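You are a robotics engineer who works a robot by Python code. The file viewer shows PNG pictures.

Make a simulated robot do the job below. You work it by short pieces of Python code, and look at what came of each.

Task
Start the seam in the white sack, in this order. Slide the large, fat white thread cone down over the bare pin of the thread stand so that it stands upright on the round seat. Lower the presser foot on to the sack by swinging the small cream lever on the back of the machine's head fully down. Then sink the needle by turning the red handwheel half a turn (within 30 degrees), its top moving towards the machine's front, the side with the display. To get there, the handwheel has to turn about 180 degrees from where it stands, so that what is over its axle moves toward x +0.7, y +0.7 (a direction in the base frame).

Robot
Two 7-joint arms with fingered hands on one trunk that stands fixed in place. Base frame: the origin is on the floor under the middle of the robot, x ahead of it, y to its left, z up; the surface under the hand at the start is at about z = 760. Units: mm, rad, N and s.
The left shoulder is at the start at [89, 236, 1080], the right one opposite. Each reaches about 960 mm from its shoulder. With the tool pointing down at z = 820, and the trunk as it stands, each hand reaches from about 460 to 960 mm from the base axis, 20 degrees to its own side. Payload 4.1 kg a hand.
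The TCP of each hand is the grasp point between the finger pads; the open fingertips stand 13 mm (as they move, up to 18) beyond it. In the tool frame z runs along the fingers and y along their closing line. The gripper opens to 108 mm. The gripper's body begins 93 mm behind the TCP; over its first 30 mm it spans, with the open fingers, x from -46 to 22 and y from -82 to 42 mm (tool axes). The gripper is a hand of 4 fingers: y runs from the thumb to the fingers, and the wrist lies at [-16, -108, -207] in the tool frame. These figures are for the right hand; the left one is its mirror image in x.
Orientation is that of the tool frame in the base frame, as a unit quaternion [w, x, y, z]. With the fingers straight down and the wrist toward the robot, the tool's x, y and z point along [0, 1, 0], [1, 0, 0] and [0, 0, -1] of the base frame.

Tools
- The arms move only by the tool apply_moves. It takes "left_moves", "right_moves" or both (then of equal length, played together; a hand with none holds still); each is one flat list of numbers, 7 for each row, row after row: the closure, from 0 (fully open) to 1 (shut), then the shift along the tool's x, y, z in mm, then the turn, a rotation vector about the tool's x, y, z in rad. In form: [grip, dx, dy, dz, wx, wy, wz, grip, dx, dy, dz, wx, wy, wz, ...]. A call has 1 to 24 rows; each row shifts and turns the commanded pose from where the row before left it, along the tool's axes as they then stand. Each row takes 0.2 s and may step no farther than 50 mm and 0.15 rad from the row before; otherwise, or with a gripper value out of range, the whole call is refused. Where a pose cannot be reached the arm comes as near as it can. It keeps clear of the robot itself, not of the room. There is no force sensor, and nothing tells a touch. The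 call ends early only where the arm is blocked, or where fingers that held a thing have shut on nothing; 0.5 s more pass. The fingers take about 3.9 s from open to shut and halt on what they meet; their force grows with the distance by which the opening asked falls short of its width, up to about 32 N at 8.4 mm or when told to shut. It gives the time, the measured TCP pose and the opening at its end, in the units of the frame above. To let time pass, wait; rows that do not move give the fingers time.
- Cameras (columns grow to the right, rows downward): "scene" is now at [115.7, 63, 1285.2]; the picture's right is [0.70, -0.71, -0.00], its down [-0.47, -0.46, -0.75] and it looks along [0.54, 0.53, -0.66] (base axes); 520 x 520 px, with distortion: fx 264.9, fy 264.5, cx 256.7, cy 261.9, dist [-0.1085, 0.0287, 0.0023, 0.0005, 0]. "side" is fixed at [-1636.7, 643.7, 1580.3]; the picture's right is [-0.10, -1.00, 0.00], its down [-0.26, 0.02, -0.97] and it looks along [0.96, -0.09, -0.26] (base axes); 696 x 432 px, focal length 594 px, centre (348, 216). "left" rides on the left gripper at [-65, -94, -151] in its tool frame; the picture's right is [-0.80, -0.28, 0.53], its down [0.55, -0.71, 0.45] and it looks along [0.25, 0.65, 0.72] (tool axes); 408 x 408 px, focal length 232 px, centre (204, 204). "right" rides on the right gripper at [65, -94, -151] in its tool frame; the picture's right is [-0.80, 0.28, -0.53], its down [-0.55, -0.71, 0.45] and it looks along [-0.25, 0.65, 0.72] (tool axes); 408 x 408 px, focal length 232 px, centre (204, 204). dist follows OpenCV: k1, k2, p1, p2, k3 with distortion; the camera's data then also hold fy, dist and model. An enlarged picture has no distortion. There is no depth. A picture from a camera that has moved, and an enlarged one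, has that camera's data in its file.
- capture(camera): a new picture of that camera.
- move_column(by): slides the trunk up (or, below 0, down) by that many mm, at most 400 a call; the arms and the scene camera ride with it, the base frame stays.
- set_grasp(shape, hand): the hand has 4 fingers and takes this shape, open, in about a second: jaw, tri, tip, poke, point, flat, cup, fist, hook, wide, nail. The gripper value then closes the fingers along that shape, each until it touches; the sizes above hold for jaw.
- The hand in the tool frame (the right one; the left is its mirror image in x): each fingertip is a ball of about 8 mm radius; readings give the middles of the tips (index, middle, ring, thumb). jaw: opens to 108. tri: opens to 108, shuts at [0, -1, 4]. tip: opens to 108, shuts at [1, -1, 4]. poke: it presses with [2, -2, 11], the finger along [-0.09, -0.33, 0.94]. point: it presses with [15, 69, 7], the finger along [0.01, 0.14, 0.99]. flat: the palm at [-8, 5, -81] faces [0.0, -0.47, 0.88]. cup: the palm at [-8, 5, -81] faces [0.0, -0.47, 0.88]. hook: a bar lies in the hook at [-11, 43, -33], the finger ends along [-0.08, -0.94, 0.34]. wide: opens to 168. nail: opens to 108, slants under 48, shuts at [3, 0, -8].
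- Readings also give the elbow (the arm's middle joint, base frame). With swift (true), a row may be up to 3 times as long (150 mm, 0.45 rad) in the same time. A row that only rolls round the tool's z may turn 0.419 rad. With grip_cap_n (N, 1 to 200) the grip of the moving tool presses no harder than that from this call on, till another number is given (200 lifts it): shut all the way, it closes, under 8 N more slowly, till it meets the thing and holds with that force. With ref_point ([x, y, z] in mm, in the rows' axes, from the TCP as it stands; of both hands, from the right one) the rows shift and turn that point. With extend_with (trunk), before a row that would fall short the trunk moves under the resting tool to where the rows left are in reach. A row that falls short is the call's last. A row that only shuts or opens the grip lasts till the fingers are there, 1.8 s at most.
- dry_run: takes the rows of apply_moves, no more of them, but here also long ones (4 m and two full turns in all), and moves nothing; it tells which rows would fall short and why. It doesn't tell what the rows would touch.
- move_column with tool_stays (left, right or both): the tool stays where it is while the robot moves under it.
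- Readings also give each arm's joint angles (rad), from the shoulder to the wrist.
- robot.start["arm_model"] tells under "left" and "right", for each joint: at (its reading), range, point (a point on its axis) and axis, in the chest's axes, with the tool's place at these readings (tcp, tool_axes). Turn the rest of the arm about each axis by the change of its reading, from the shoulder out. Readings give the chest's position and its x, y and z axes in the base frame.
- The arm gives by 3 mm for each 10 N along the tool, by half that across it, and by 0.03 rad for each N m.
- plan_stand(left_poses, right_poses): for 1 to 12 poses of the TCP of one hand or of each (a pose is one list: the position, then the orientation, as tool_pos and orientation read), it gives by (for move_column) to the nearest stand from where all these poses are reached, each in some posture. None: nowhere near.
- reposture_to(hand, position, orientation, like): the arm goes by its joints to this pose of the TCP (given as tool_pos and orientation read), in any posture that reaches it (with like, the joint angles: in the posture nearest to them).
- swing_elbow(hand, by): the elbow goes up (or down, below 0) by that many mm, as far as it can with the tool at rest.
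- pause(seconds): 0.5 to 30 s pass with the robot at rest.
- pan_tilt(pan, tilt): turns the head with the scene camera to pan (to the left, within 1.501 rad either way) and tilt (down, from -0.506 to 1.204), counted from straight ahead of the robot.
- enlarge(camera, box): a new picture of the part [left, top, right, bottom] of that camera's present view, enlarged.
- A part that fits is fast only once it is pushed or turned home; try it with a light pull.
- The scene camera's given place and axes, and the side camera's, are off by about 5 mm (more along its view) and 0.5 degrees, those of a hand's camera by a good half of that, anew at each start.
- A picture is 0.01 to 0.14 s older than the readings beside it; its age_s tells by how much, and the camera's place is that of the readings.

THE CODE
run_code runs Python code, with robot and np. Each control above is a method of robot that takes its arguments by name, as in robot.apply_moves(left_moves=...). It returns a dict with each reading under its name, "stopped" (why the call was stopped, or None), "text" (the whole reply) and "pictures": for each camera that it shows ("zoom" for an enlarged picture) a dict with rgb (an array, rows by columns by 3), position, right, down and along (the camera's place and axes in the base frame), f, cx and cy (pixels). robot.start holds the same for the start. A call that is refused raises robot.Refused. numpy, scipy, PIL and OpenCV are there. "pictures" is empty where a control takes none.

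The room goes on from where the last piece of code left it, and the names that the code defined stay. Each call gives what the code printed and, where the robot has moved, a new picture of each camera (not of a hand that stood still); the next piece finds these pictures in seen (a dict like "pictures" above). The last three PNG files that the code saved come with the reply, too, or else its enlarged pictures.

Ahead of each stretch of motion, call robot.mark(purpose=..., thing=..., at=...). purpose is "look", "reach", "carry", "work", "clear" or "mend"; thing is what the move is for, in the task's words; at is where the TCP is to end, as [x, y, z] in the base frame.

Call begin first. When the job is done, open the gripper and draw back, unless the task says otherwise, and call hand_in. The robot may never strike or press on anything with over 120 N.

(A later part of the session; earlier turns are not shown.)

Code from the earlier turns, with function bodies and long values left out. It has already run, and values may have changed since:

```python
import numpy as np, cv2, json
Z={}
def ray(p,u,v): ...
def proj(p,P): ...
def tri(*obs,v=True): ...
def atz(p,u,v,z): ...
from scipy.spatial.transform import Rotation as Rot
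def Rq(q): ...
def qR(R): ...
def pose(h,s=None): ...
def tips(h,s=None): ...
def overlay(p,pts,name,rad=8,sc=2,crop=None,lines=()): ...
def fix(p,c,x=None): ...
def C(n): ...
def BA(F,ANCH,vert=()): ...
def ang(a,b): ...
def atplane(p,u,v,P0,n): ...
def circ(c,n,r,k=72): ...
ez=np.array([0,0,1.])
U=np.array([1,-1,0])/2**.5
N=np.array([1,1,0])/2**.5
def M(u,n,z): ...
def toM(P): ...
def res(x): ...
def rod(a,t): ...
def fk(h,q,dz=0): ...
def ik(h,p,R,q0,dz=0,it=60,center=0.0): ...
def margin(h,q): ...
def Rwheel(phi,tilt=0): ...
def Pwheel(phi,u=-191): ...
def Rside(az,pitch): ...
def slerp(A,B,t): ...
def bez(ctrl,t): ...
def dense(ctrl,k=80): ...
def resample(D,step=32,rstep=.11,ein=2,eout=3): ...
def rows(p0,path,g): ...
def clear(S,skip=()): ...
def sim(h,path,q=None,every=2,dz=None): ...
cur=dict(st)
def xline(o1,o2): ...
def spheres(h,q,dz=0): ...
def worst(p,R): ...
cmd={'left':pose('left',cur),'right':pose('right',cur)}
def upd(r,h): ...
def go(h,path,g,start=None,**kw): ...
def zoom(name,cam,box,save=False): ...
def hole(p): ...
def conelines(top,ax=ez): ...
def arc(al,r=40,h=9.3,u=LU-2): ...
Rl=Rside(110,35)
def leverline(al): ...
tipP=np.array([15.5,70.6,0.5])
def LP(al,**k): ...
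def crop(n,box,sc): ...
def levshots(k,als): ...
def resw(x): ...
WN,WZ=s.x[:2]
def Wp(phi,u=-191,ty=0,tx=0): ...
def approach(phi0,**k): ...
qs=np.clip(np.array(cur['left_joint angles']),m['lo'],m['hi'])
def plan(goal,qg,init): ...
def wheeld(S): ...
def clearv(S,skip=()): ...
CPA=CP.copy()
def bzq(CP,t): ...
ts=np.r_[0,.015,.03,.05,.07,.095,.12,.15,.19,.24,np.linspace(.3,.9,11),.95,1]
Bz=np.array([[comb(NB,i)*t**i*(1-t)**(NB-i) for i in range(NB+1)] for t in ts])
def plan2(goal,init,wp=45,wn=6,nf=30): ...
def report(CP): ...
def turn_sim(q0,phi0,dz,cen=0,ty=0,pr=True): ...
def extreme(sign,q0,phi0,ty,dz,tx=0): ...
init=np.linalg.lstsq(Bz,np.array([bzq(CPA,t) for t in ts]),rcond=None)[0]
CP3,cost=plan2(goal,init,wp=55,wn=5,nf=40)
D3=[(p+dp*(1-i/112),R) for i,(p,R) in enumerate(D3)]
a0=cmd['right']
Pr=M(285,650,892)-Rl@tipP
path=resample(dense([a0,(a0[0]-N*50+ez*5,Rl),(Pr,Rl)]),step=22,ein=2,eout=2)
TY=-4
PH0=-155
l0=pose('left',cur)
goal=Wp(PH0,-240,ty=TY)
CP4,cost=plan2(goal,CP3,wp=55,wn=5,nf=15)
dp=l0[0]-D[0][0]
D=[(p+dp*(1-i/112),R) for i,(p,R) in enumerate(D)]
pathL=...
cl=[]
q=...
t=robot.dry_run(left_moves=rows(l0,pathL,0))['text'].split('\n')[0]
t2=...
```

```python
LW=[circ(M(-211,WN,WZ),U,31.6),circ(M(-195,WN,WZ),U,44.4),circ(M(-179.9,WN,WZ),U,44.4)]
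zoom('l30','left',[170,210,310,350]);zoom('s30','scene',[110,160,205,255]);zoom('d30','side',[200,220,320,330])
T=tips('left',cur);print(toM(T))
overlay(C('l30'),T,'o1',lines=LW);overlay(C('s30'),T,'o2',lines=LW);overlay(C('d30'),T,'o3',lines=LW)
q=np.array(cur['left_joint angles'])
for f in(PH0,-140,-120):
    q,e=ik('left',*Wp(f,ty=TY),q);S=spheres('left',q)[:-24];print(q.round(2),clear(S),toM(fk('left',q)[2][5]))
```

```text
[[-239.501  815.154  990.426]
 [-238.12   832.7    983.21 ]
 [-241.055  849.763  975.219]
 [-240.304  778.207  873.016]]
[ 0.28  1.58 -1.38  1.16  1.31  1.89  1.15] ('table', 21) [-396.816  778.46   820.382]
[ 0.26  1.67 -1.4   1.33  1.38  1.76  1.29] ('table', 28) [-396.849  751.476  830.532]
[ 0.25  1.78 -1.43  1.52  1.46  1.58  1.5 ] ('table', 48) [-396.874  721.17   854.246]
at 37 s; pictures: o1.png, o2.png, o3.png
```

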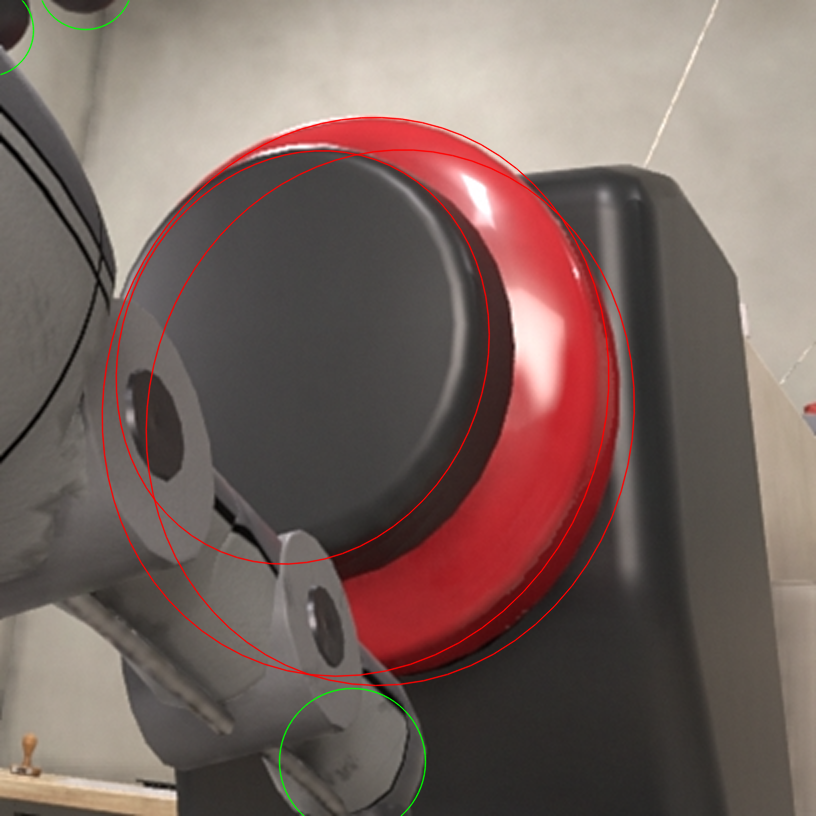

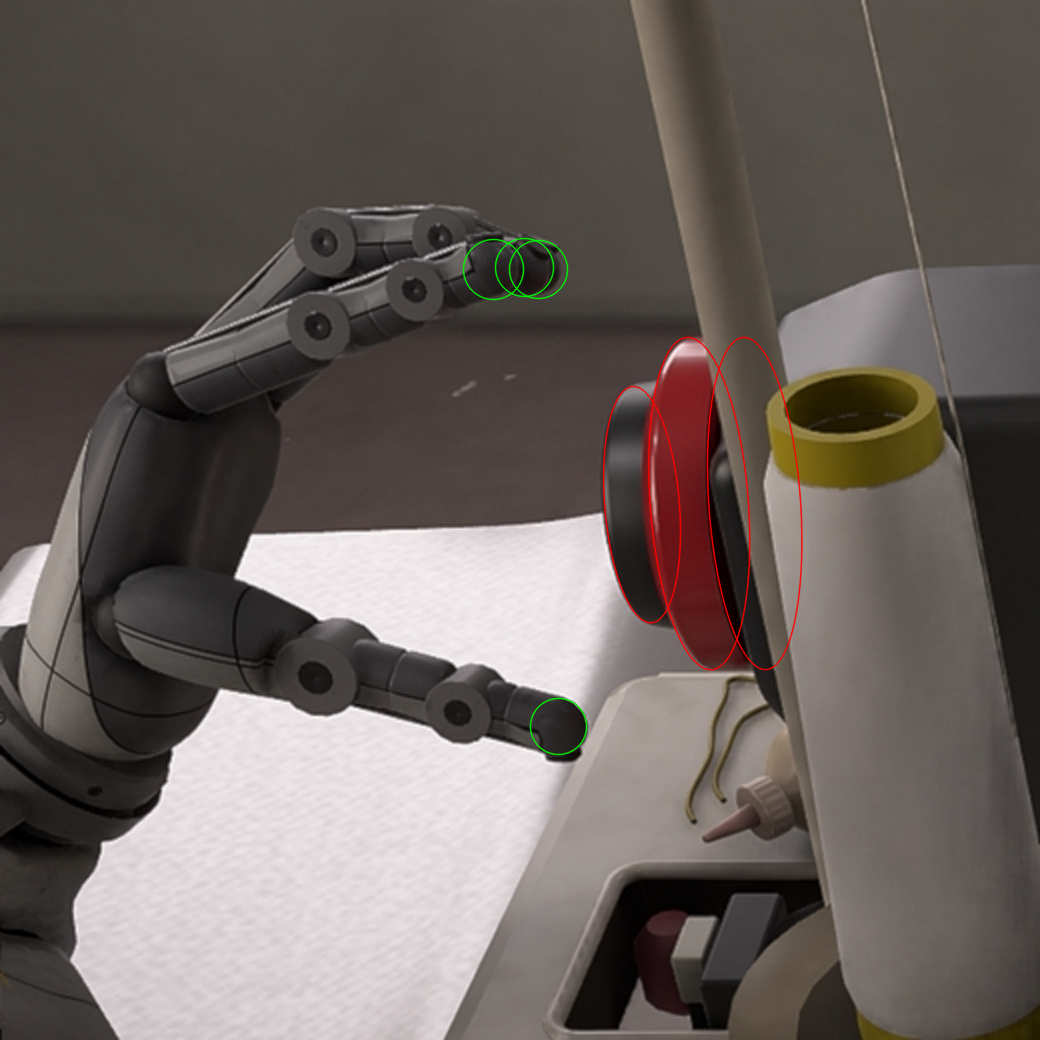

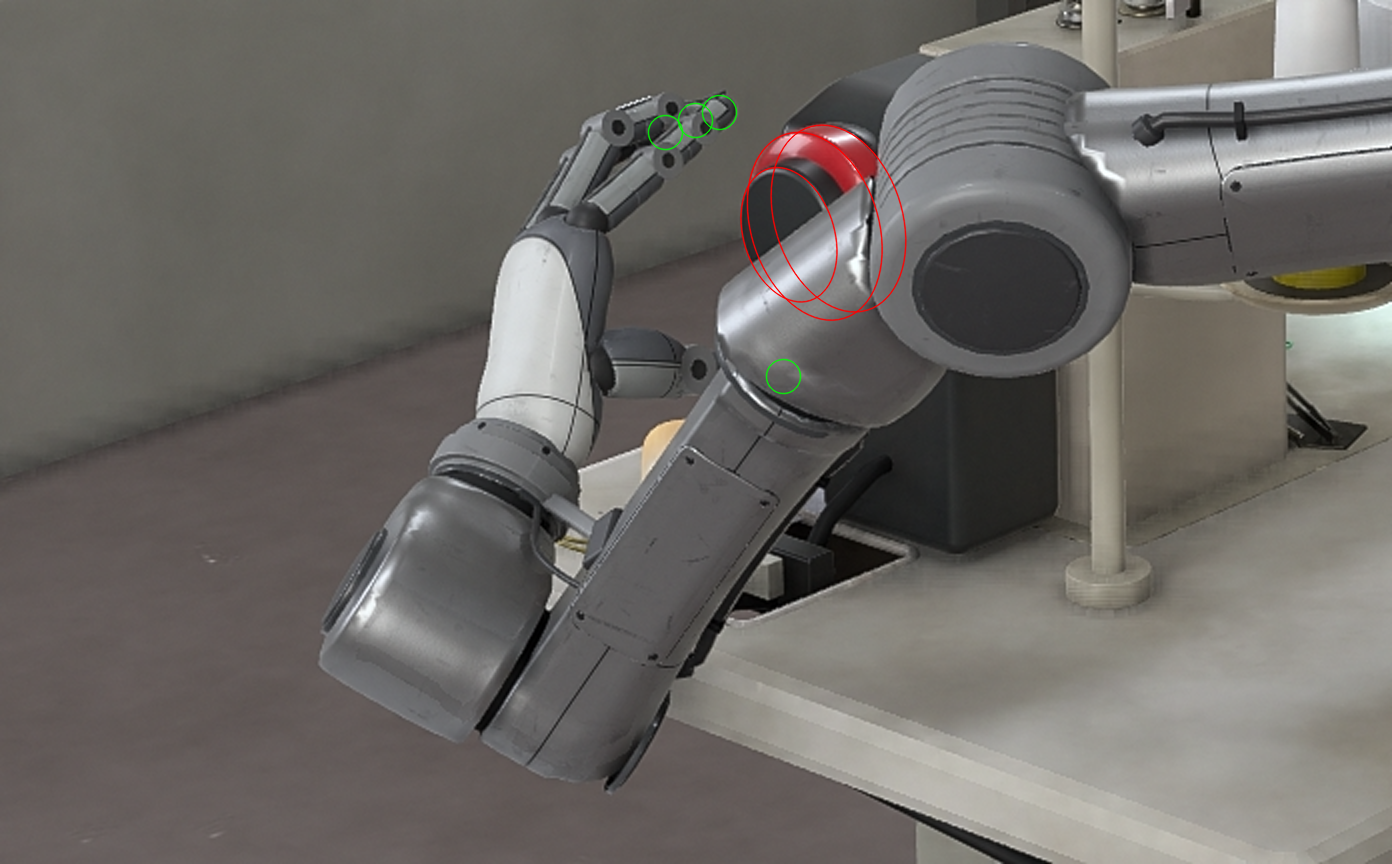

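```python
PH0=-149
def WP(f,u=-191.5): return Wp(f,u,ty=TY)
path=resample(dense([cmd['left'],WP(PH0)]),step=14,ein=1,eout=2)
r=go('left',path,0)
T=toM(tips('left',cur));print(T,np.hypot(T[:,1]-WN,T[:,2]-WZ),clear(spheres('left',np.array(cur['left_joint angles']))[:-24]))
if r['stopped'] is None and -193<T[:,0].mean()<-186.5:
    r=go('left',[cmd['left']],.32)
    T=toM(tips('left',cur));print(T,np.hypot(T[:,1]-WN,T[:,2]-WZ))
zoom('l31','left',[140,160,330,360]);zoom('s31','scene',[120,160,215,255]);zoom('s32','scene',[320,215,370,265])
T=tips('left',cur)
overlay(C('l31'),T,'o1');overlay(C('s31'),T,'o2');overlay(C('s32'),[],'o3')
```

```text
stopped None t 38.6 left [428.3 701.2 931.7] err [ 0.6  1.9 -0.4] [0.2 0.1 0.2] open 107.5 
 tips [[-8.9, 61.1, 4.1], [10.1, 62.0, 4.2], [28.7, 62.0, 0.0], [7.3, -60.9, 2.0]] 
 q [0.201, 1.618, -1.299, 1.239, 1.314, 1.824, 1.206] elbow [110.0, 621.6, 1059.9] chest [3.4, 3.3, 1069.2]
[[-189.311  822.208  988.815]
 [-187.972  838.931  979.849]
 [-190.952  855.094  970.181]
 [-190.645  773.531  875.768]] [63.504 62.689 66.555 60.333] ('table', 28)
stopped None t 39.9 left [427.2 699.5 930.8] err [-0.5  0.2 -1.3] [0.1 0.3 0.1] open 84.8 
 tips [[-9.1, 45.9, 5.0], [8.8, 49.1, 4.2], [27.0, 47.6, -0.8], [5.1, -47.5, 2.7]] 
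 q [0.199, 1.618, -1.3, 1.244, 1.312, 1.826, 1.201] elbow [108.2, 617.8, 1062.5] chest [3.5, 3.7, 1069.1]
[[-187.952  812.361  974.938]
 [-187.556  829.348  968.415]
 [-191.353  844.409  957.587]
 [-189.726  776.339  887.59 ]] [47.642 47.863 50.406 48.8  ]
at 40 s; pictures: scene, left, side, o1.png, o2.png, o3.png
```

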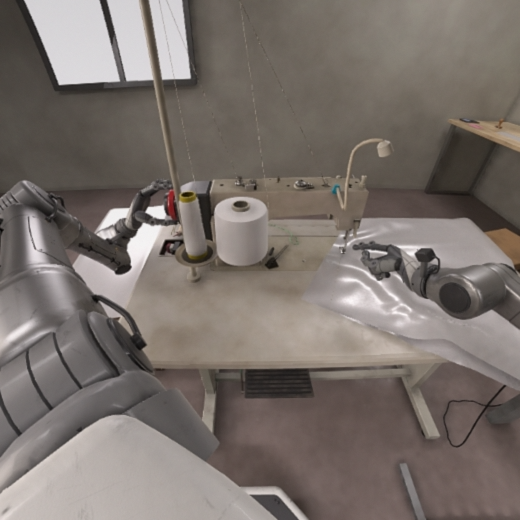

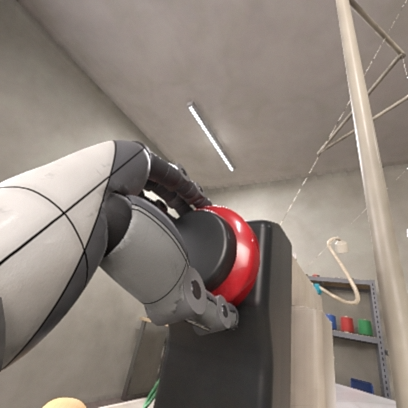

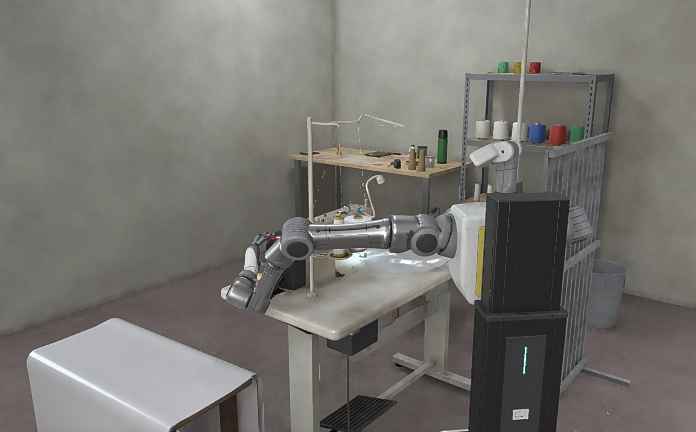

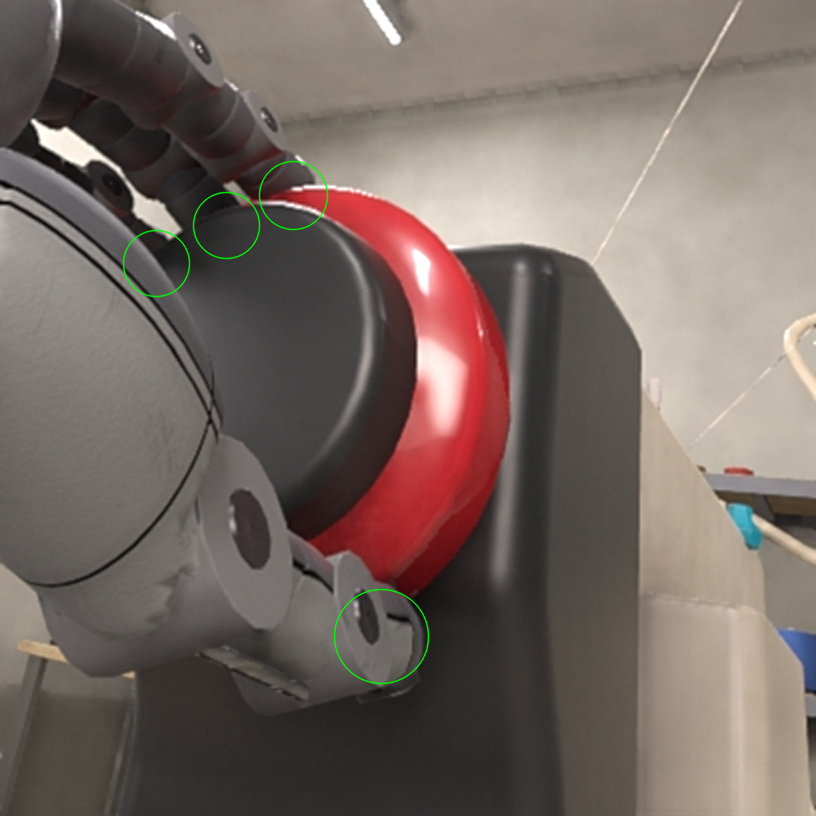

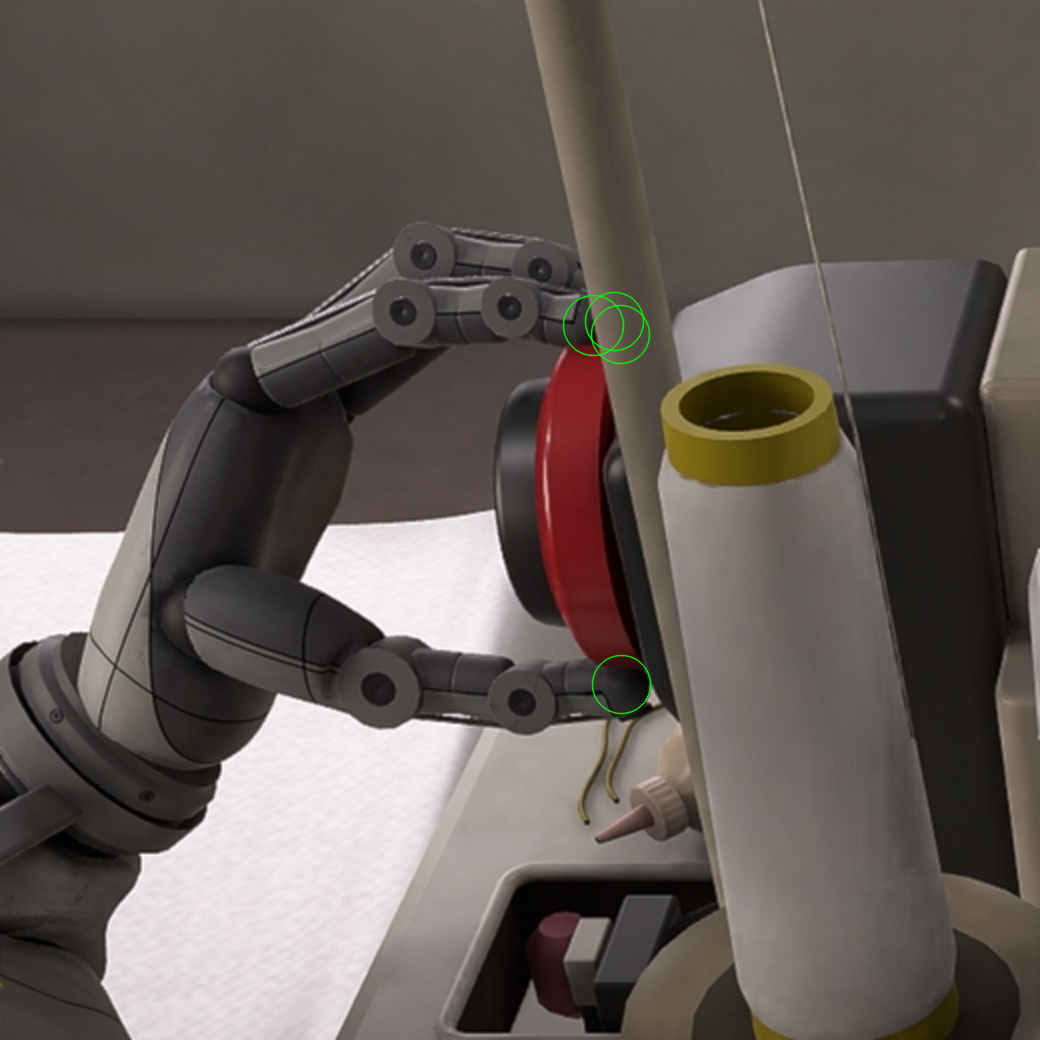

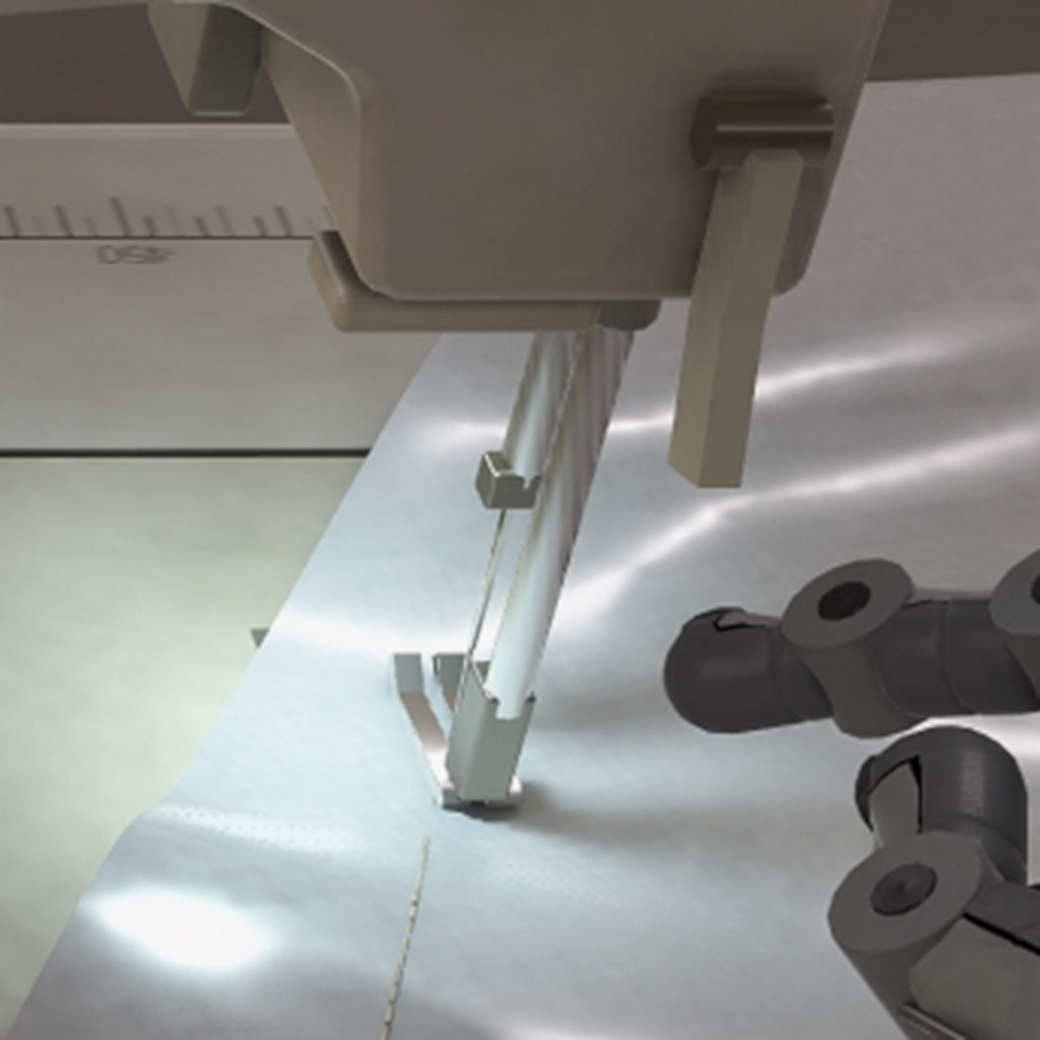

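```python
zoom('s33','scene',[320,215,370,265]);print('glow',[Z[k]['rgb'][330:400,20:90].mean().round() for k in('s32','s33')])
PH1=-49
path=resample([WP(f) for f in np.linspace(PH0,PH1,101)],step=20,rstep=.11,ein=2,eout=3)
top=Rot.from_matrix(path[3][1]@WP(PH0)[1].T).apply(ez);print('top moves to',top,len(path))
print(robot.dry_run(left_moves=rows(cmd['left'],[WP(f) for f in range(-139,35,10)],.32))['text'].split('\n')[0])
t=robot.dry_run(left_moves=rows(cmd['left'],path,.32))['text'].split('\n')[0];print(t)
Rw0=pose('left',cur)[1]
if t.startswith('every') and top@N>0:
    robot.mark(purpose='work',thing='red handwheel',at=path[-1][0].tolist())
    r=go('left',path,.32)
    print('hand turned',np.degrees(Rot.from_matrix(pose('left',cur)[1]@Rw0.T).as_rotvec()@-U))
    T=toM(tips('left',cur));print(T,np.hypot(T[:,1]-WN,T[:,2]-WZ))
zoom('l34','left',[140,160,330,360]);zoom('s34','scene',[120,160,215,255]);zoom('s35','scene',[320,215,370,265])
T=tips('left',cur)
overlay(C('l34'),T,'o1');overlay(C('s34'),T,'o2');overlay(C('s35'),[],'o3')
```

```text
glow [np.float64(209.0), np.float64(209.0)]
top moves to [0.221 0.221 0.95 ] 19
left hand would fall short: row 13, 14, 15, 16, 17, 18 (row 13: joint 1, 7 at its end (1 is at the shoulder); short by 3.0 mm and 0.209 rad; another posture of the arm reaches the last pose; with extend_with the robot looks for a place from which the rows are in reach)
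every row is in reach
stopped None t 44.3 left [434.8 706.7 933.4] err [-1.1 -0.8 -0.5] [-0.  -0.  -0.4] open 82.5 
 tips [[-7.9, 46.3, 5.5], [10.1, 49.8, 3.9], [27.5, 46.3, 0.5], [5.1, -47.5, 2.7]] 
 q [0.082, 2.087, -1.299, 1.721, 1.204, 0.991, 2.709] elbow [74.7, 585.7, 1234.6] chest [3.5, 3.6, 1069.2]
hand turned 99.89676985074867
[[-187.035  847.482  909.248]
 [-187.426  838.266  893.32 ]
 [-189.692  824.092  882.341]
 [-189.499  768.092  960.884]] [47.854 49.188 50.198 48.245]
at 44 s; pictures: scene, left, side, o1.png, o2.png, o3.png
```

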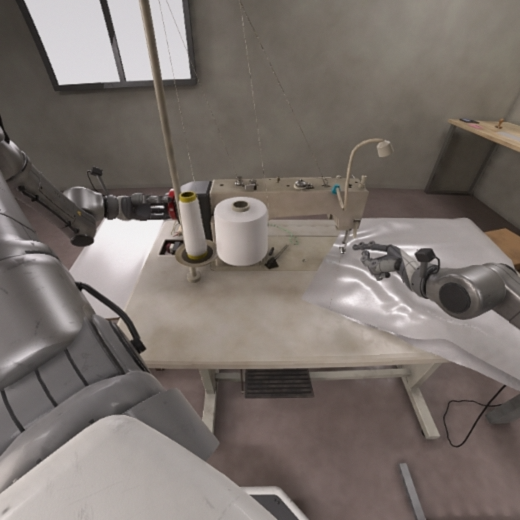

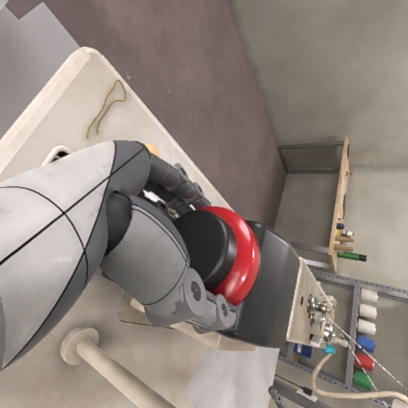

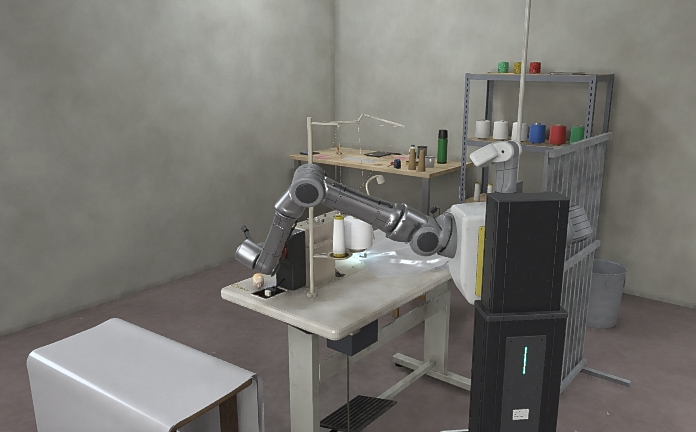

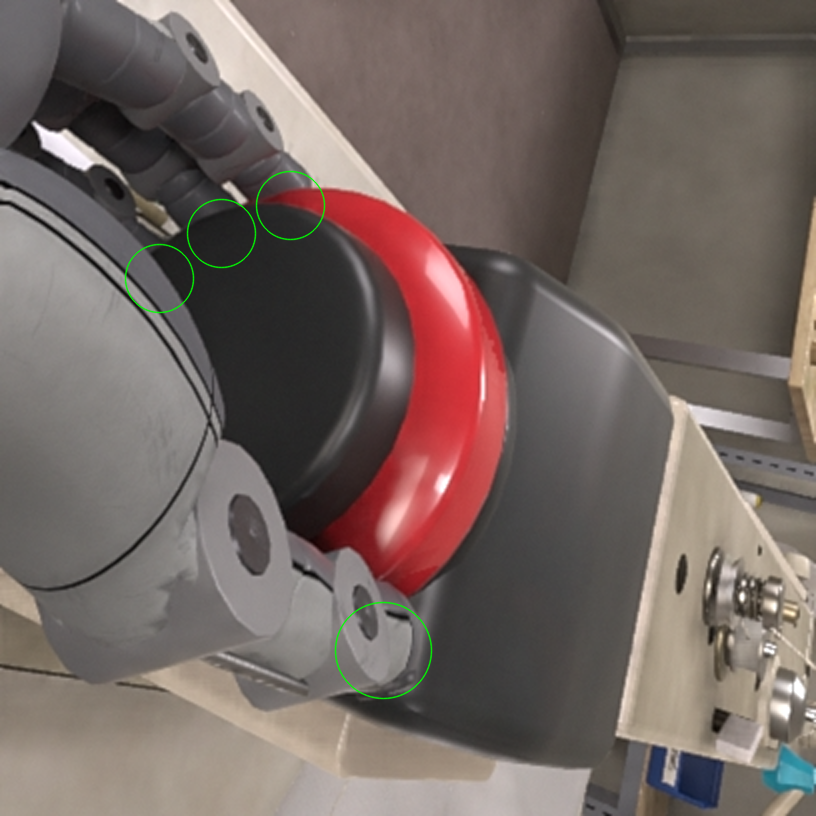

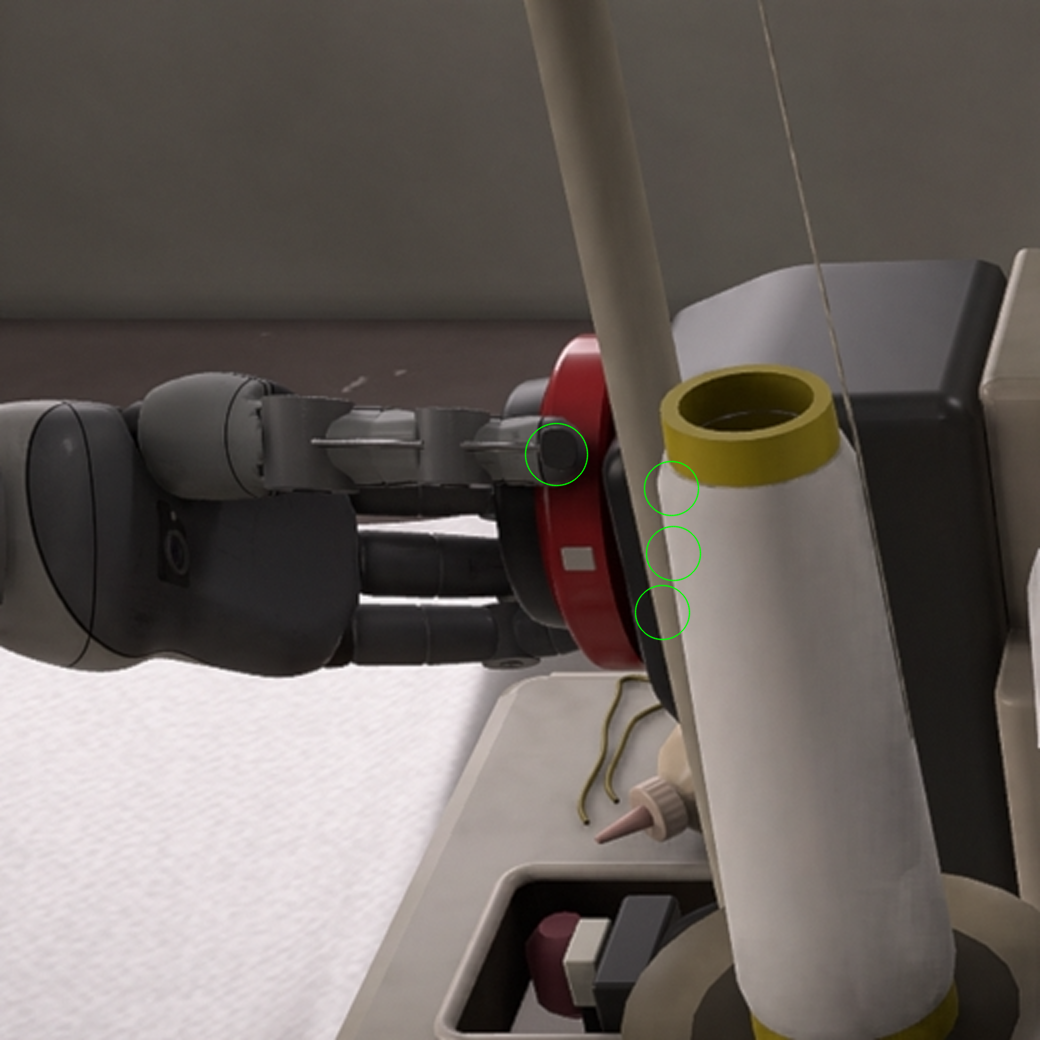

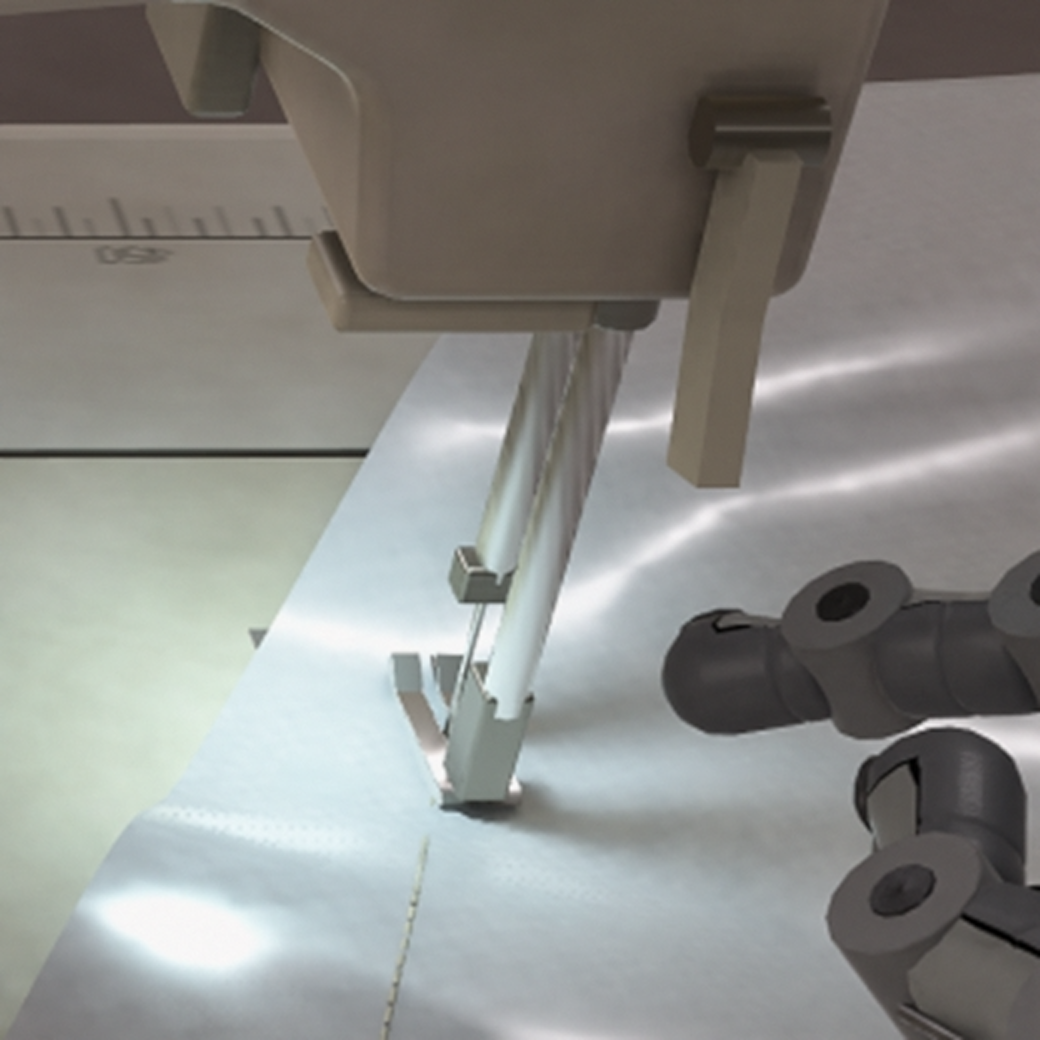

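```python
def markangle(n,u,v):
    p=C(n);f=np.radians(np.arange(-150,25,.25));P=np.array([M(-187.5,WN+44.5*np.sin(a),WZ+44.5*np.cos(a)) for a in f]);d=np.linalg.norm(proj(p,P)-[u,v],axis=1);return np.degrees(f[d.argmin()]),d.min()
print('mark',markangle('s34',289,279.5))
PH2=-130
path=resample([WP(f) for f in np.linspace(PH1,PH2,81)],step=20,rstep=.14,ein=1,eout=2)
t=robot.dry_run(left_moves=rows(cmd['left'],path+[WP(f) for f in(-110,-90,-70,-55,-45)],0))['text'].split('\n')[0];print(t)
if t.startswith('every'):
    robot.mark(purpose='reach',thing='red handwheel (second grip, the wrist is at the end of its range)',at=path[-1][0].tolist())
    r=go('left',[cmd['left']]+path,0)
    T=toM(tips('left',cur));print(T,np.hypot(T[:,1]-WN,T[:,2]-WZ))
    if r['stopped'] is None and -193<T[:,0].mean()<-186.5:
        r=go('left',[cmd['left']],.32)
zoom('l36','left',[140,160,330,360]);zoom('s36','scene',[120,160,215,255]);zoom('s37','scene',[320,215,370,265])
T=tips('left',cur)
overlay(C('l36'),T,'o1');overlay(C('s36'),T,'o2');overlay(C('s37'),[],'o3')
```

```text
mark (np.float64(-80.0), np.float64(0.23176573797174146))
every row is in reach
stopped None t 48.9 left [427.7 699.8 936.3] err [-1.2 -0.7  2.3] [ 0.1  0.1 -0.2] open 104.4 
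 tips [[-8.6, 61.0, 3.9], [10.2, 62.0, 3.5], [28.1, 64.0, 0.2], [7.4, -61.9, 1.9]] 
 q [0.145, 1.737, -1.295, 1.445, 1.403, 1.665, 1.389] elbow [90.6, 620.7, 1106.5] chest [3.3, 3.1, 1069.2]
[[-188.809  838.285  982.283]
 [-187.88   851.121  968.536]
 [-189.902  864.288  955.972]
 [-190.302  754.497  890.95 ]] [64.361 62.448 66.854 61.517]
stopped None t 50.4 left [425.7 701.4 935.4] err [-3.2  0.9  1.4] [ 0.1  0.3 -0.3] open 80.9 
 tips [[-9.3, 44.5, 4.7], [9.4, 49.1, 3.9], [27.9, 45.7, 0.0], [5.7, -49.1, 2.6]] 
 q [0.145, 1.735, -1.295, 1.445, 1.401, 1.667, 1.391] elbow [93.6, 622.2, 1101.6] chest [3.2, 3.2, 1069.2]
at 50 s; pictures: scene, left, side, o1.png, o2.png, o3.png
```

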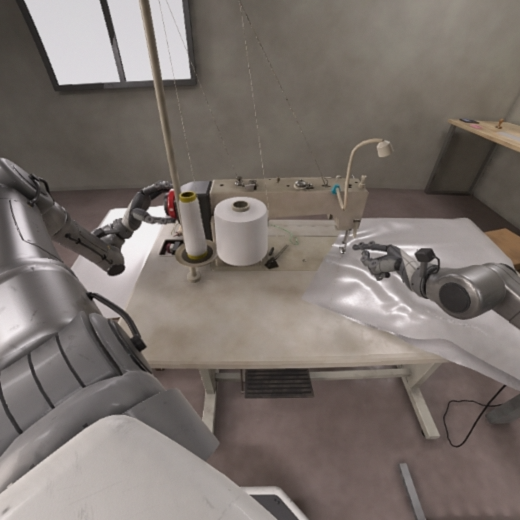

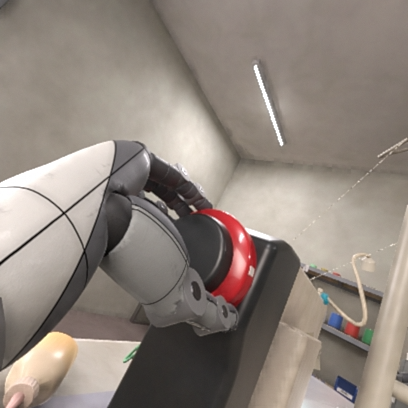

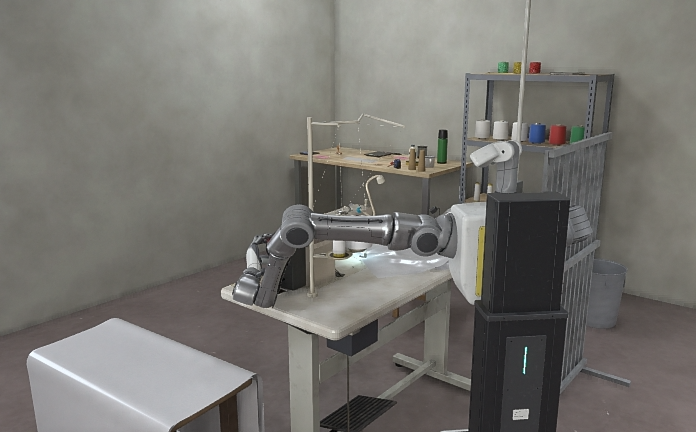

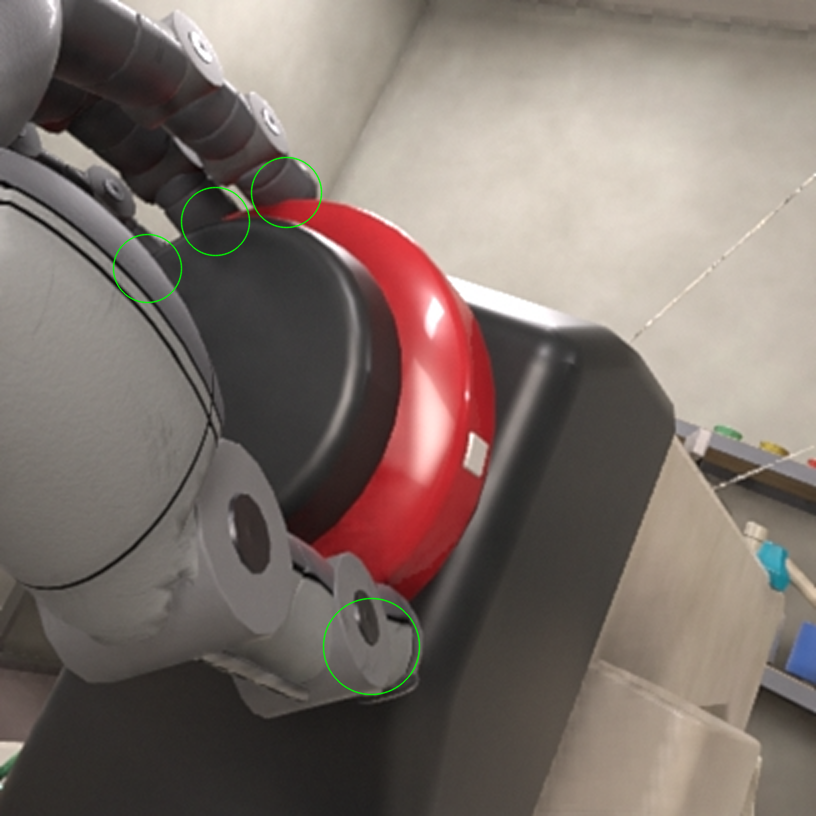

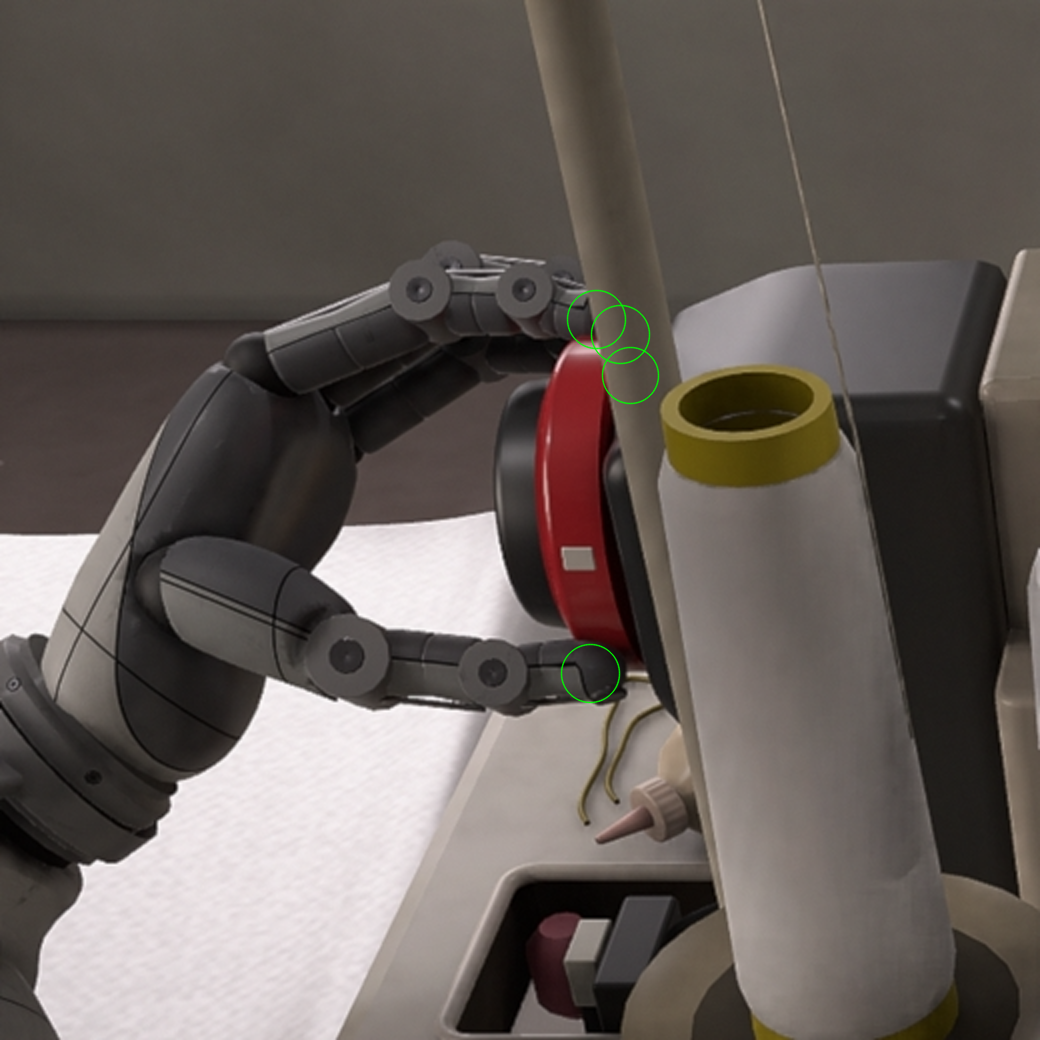

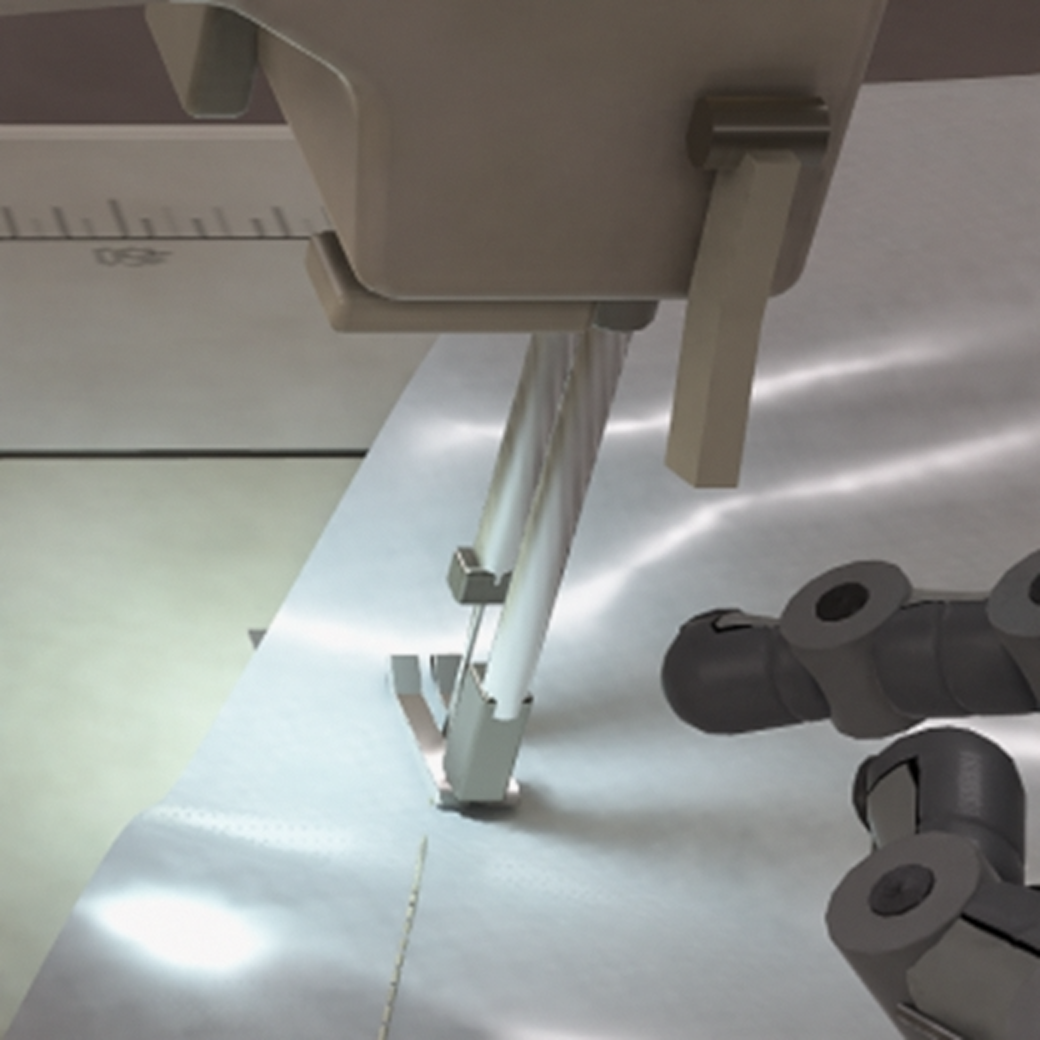

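```python
PH3=-50
path=resample([WP(f) for f in np.linspace(PH2,PH3,81)],step=20,rstep=.11,ein=2,eout=3)
Rw0=pose('left',cur)[1]
robot.mark(purpose='work',thing='red handwheel',at=path[-1][0].tolist())
r=go('left',path,.32)
print('hand turned',np.degrees(Rot.from_matrix(pose('left',cur)[1]@Rw0.T).as_rotvec()@-U))
zoom('l38','left',[140,160,330,360]);zoom('s38','scene',[120,160,215,255]);zoom('s39','scene',[320,215,370,265])
topm=[M(-187.5,WN,WZ+44.5)]
overlay(C('l38'),topm,'o1',rad=5);overlay(C('s38'),topm,'o2',rad=5);overlay(C('s39'),[],'o3')
```

```text
stopped None t 54.1 left [435.6 709.5 935.7] err [-0.3  2.   1.7] [ 0.2 -0.1 -0.1] open 79.5 
 tips [[-9.1, 46.2, 4.2], [10.4, 50.2, 3.7], [27.1, 48.0, 0.2], [4.2, -46.2, 3.0]] 
 q [0.059, 2.094, -1.278, 1.728, 1.232, 0.998, 2.676] elbow [74.7, 586.6, 1232.8] chest [4.5, 2.8, 1068.6]
hand turned 79.6682490069753
at 54 s; pictures: scene, left, side, o1.png, o2.png, o3.png
```

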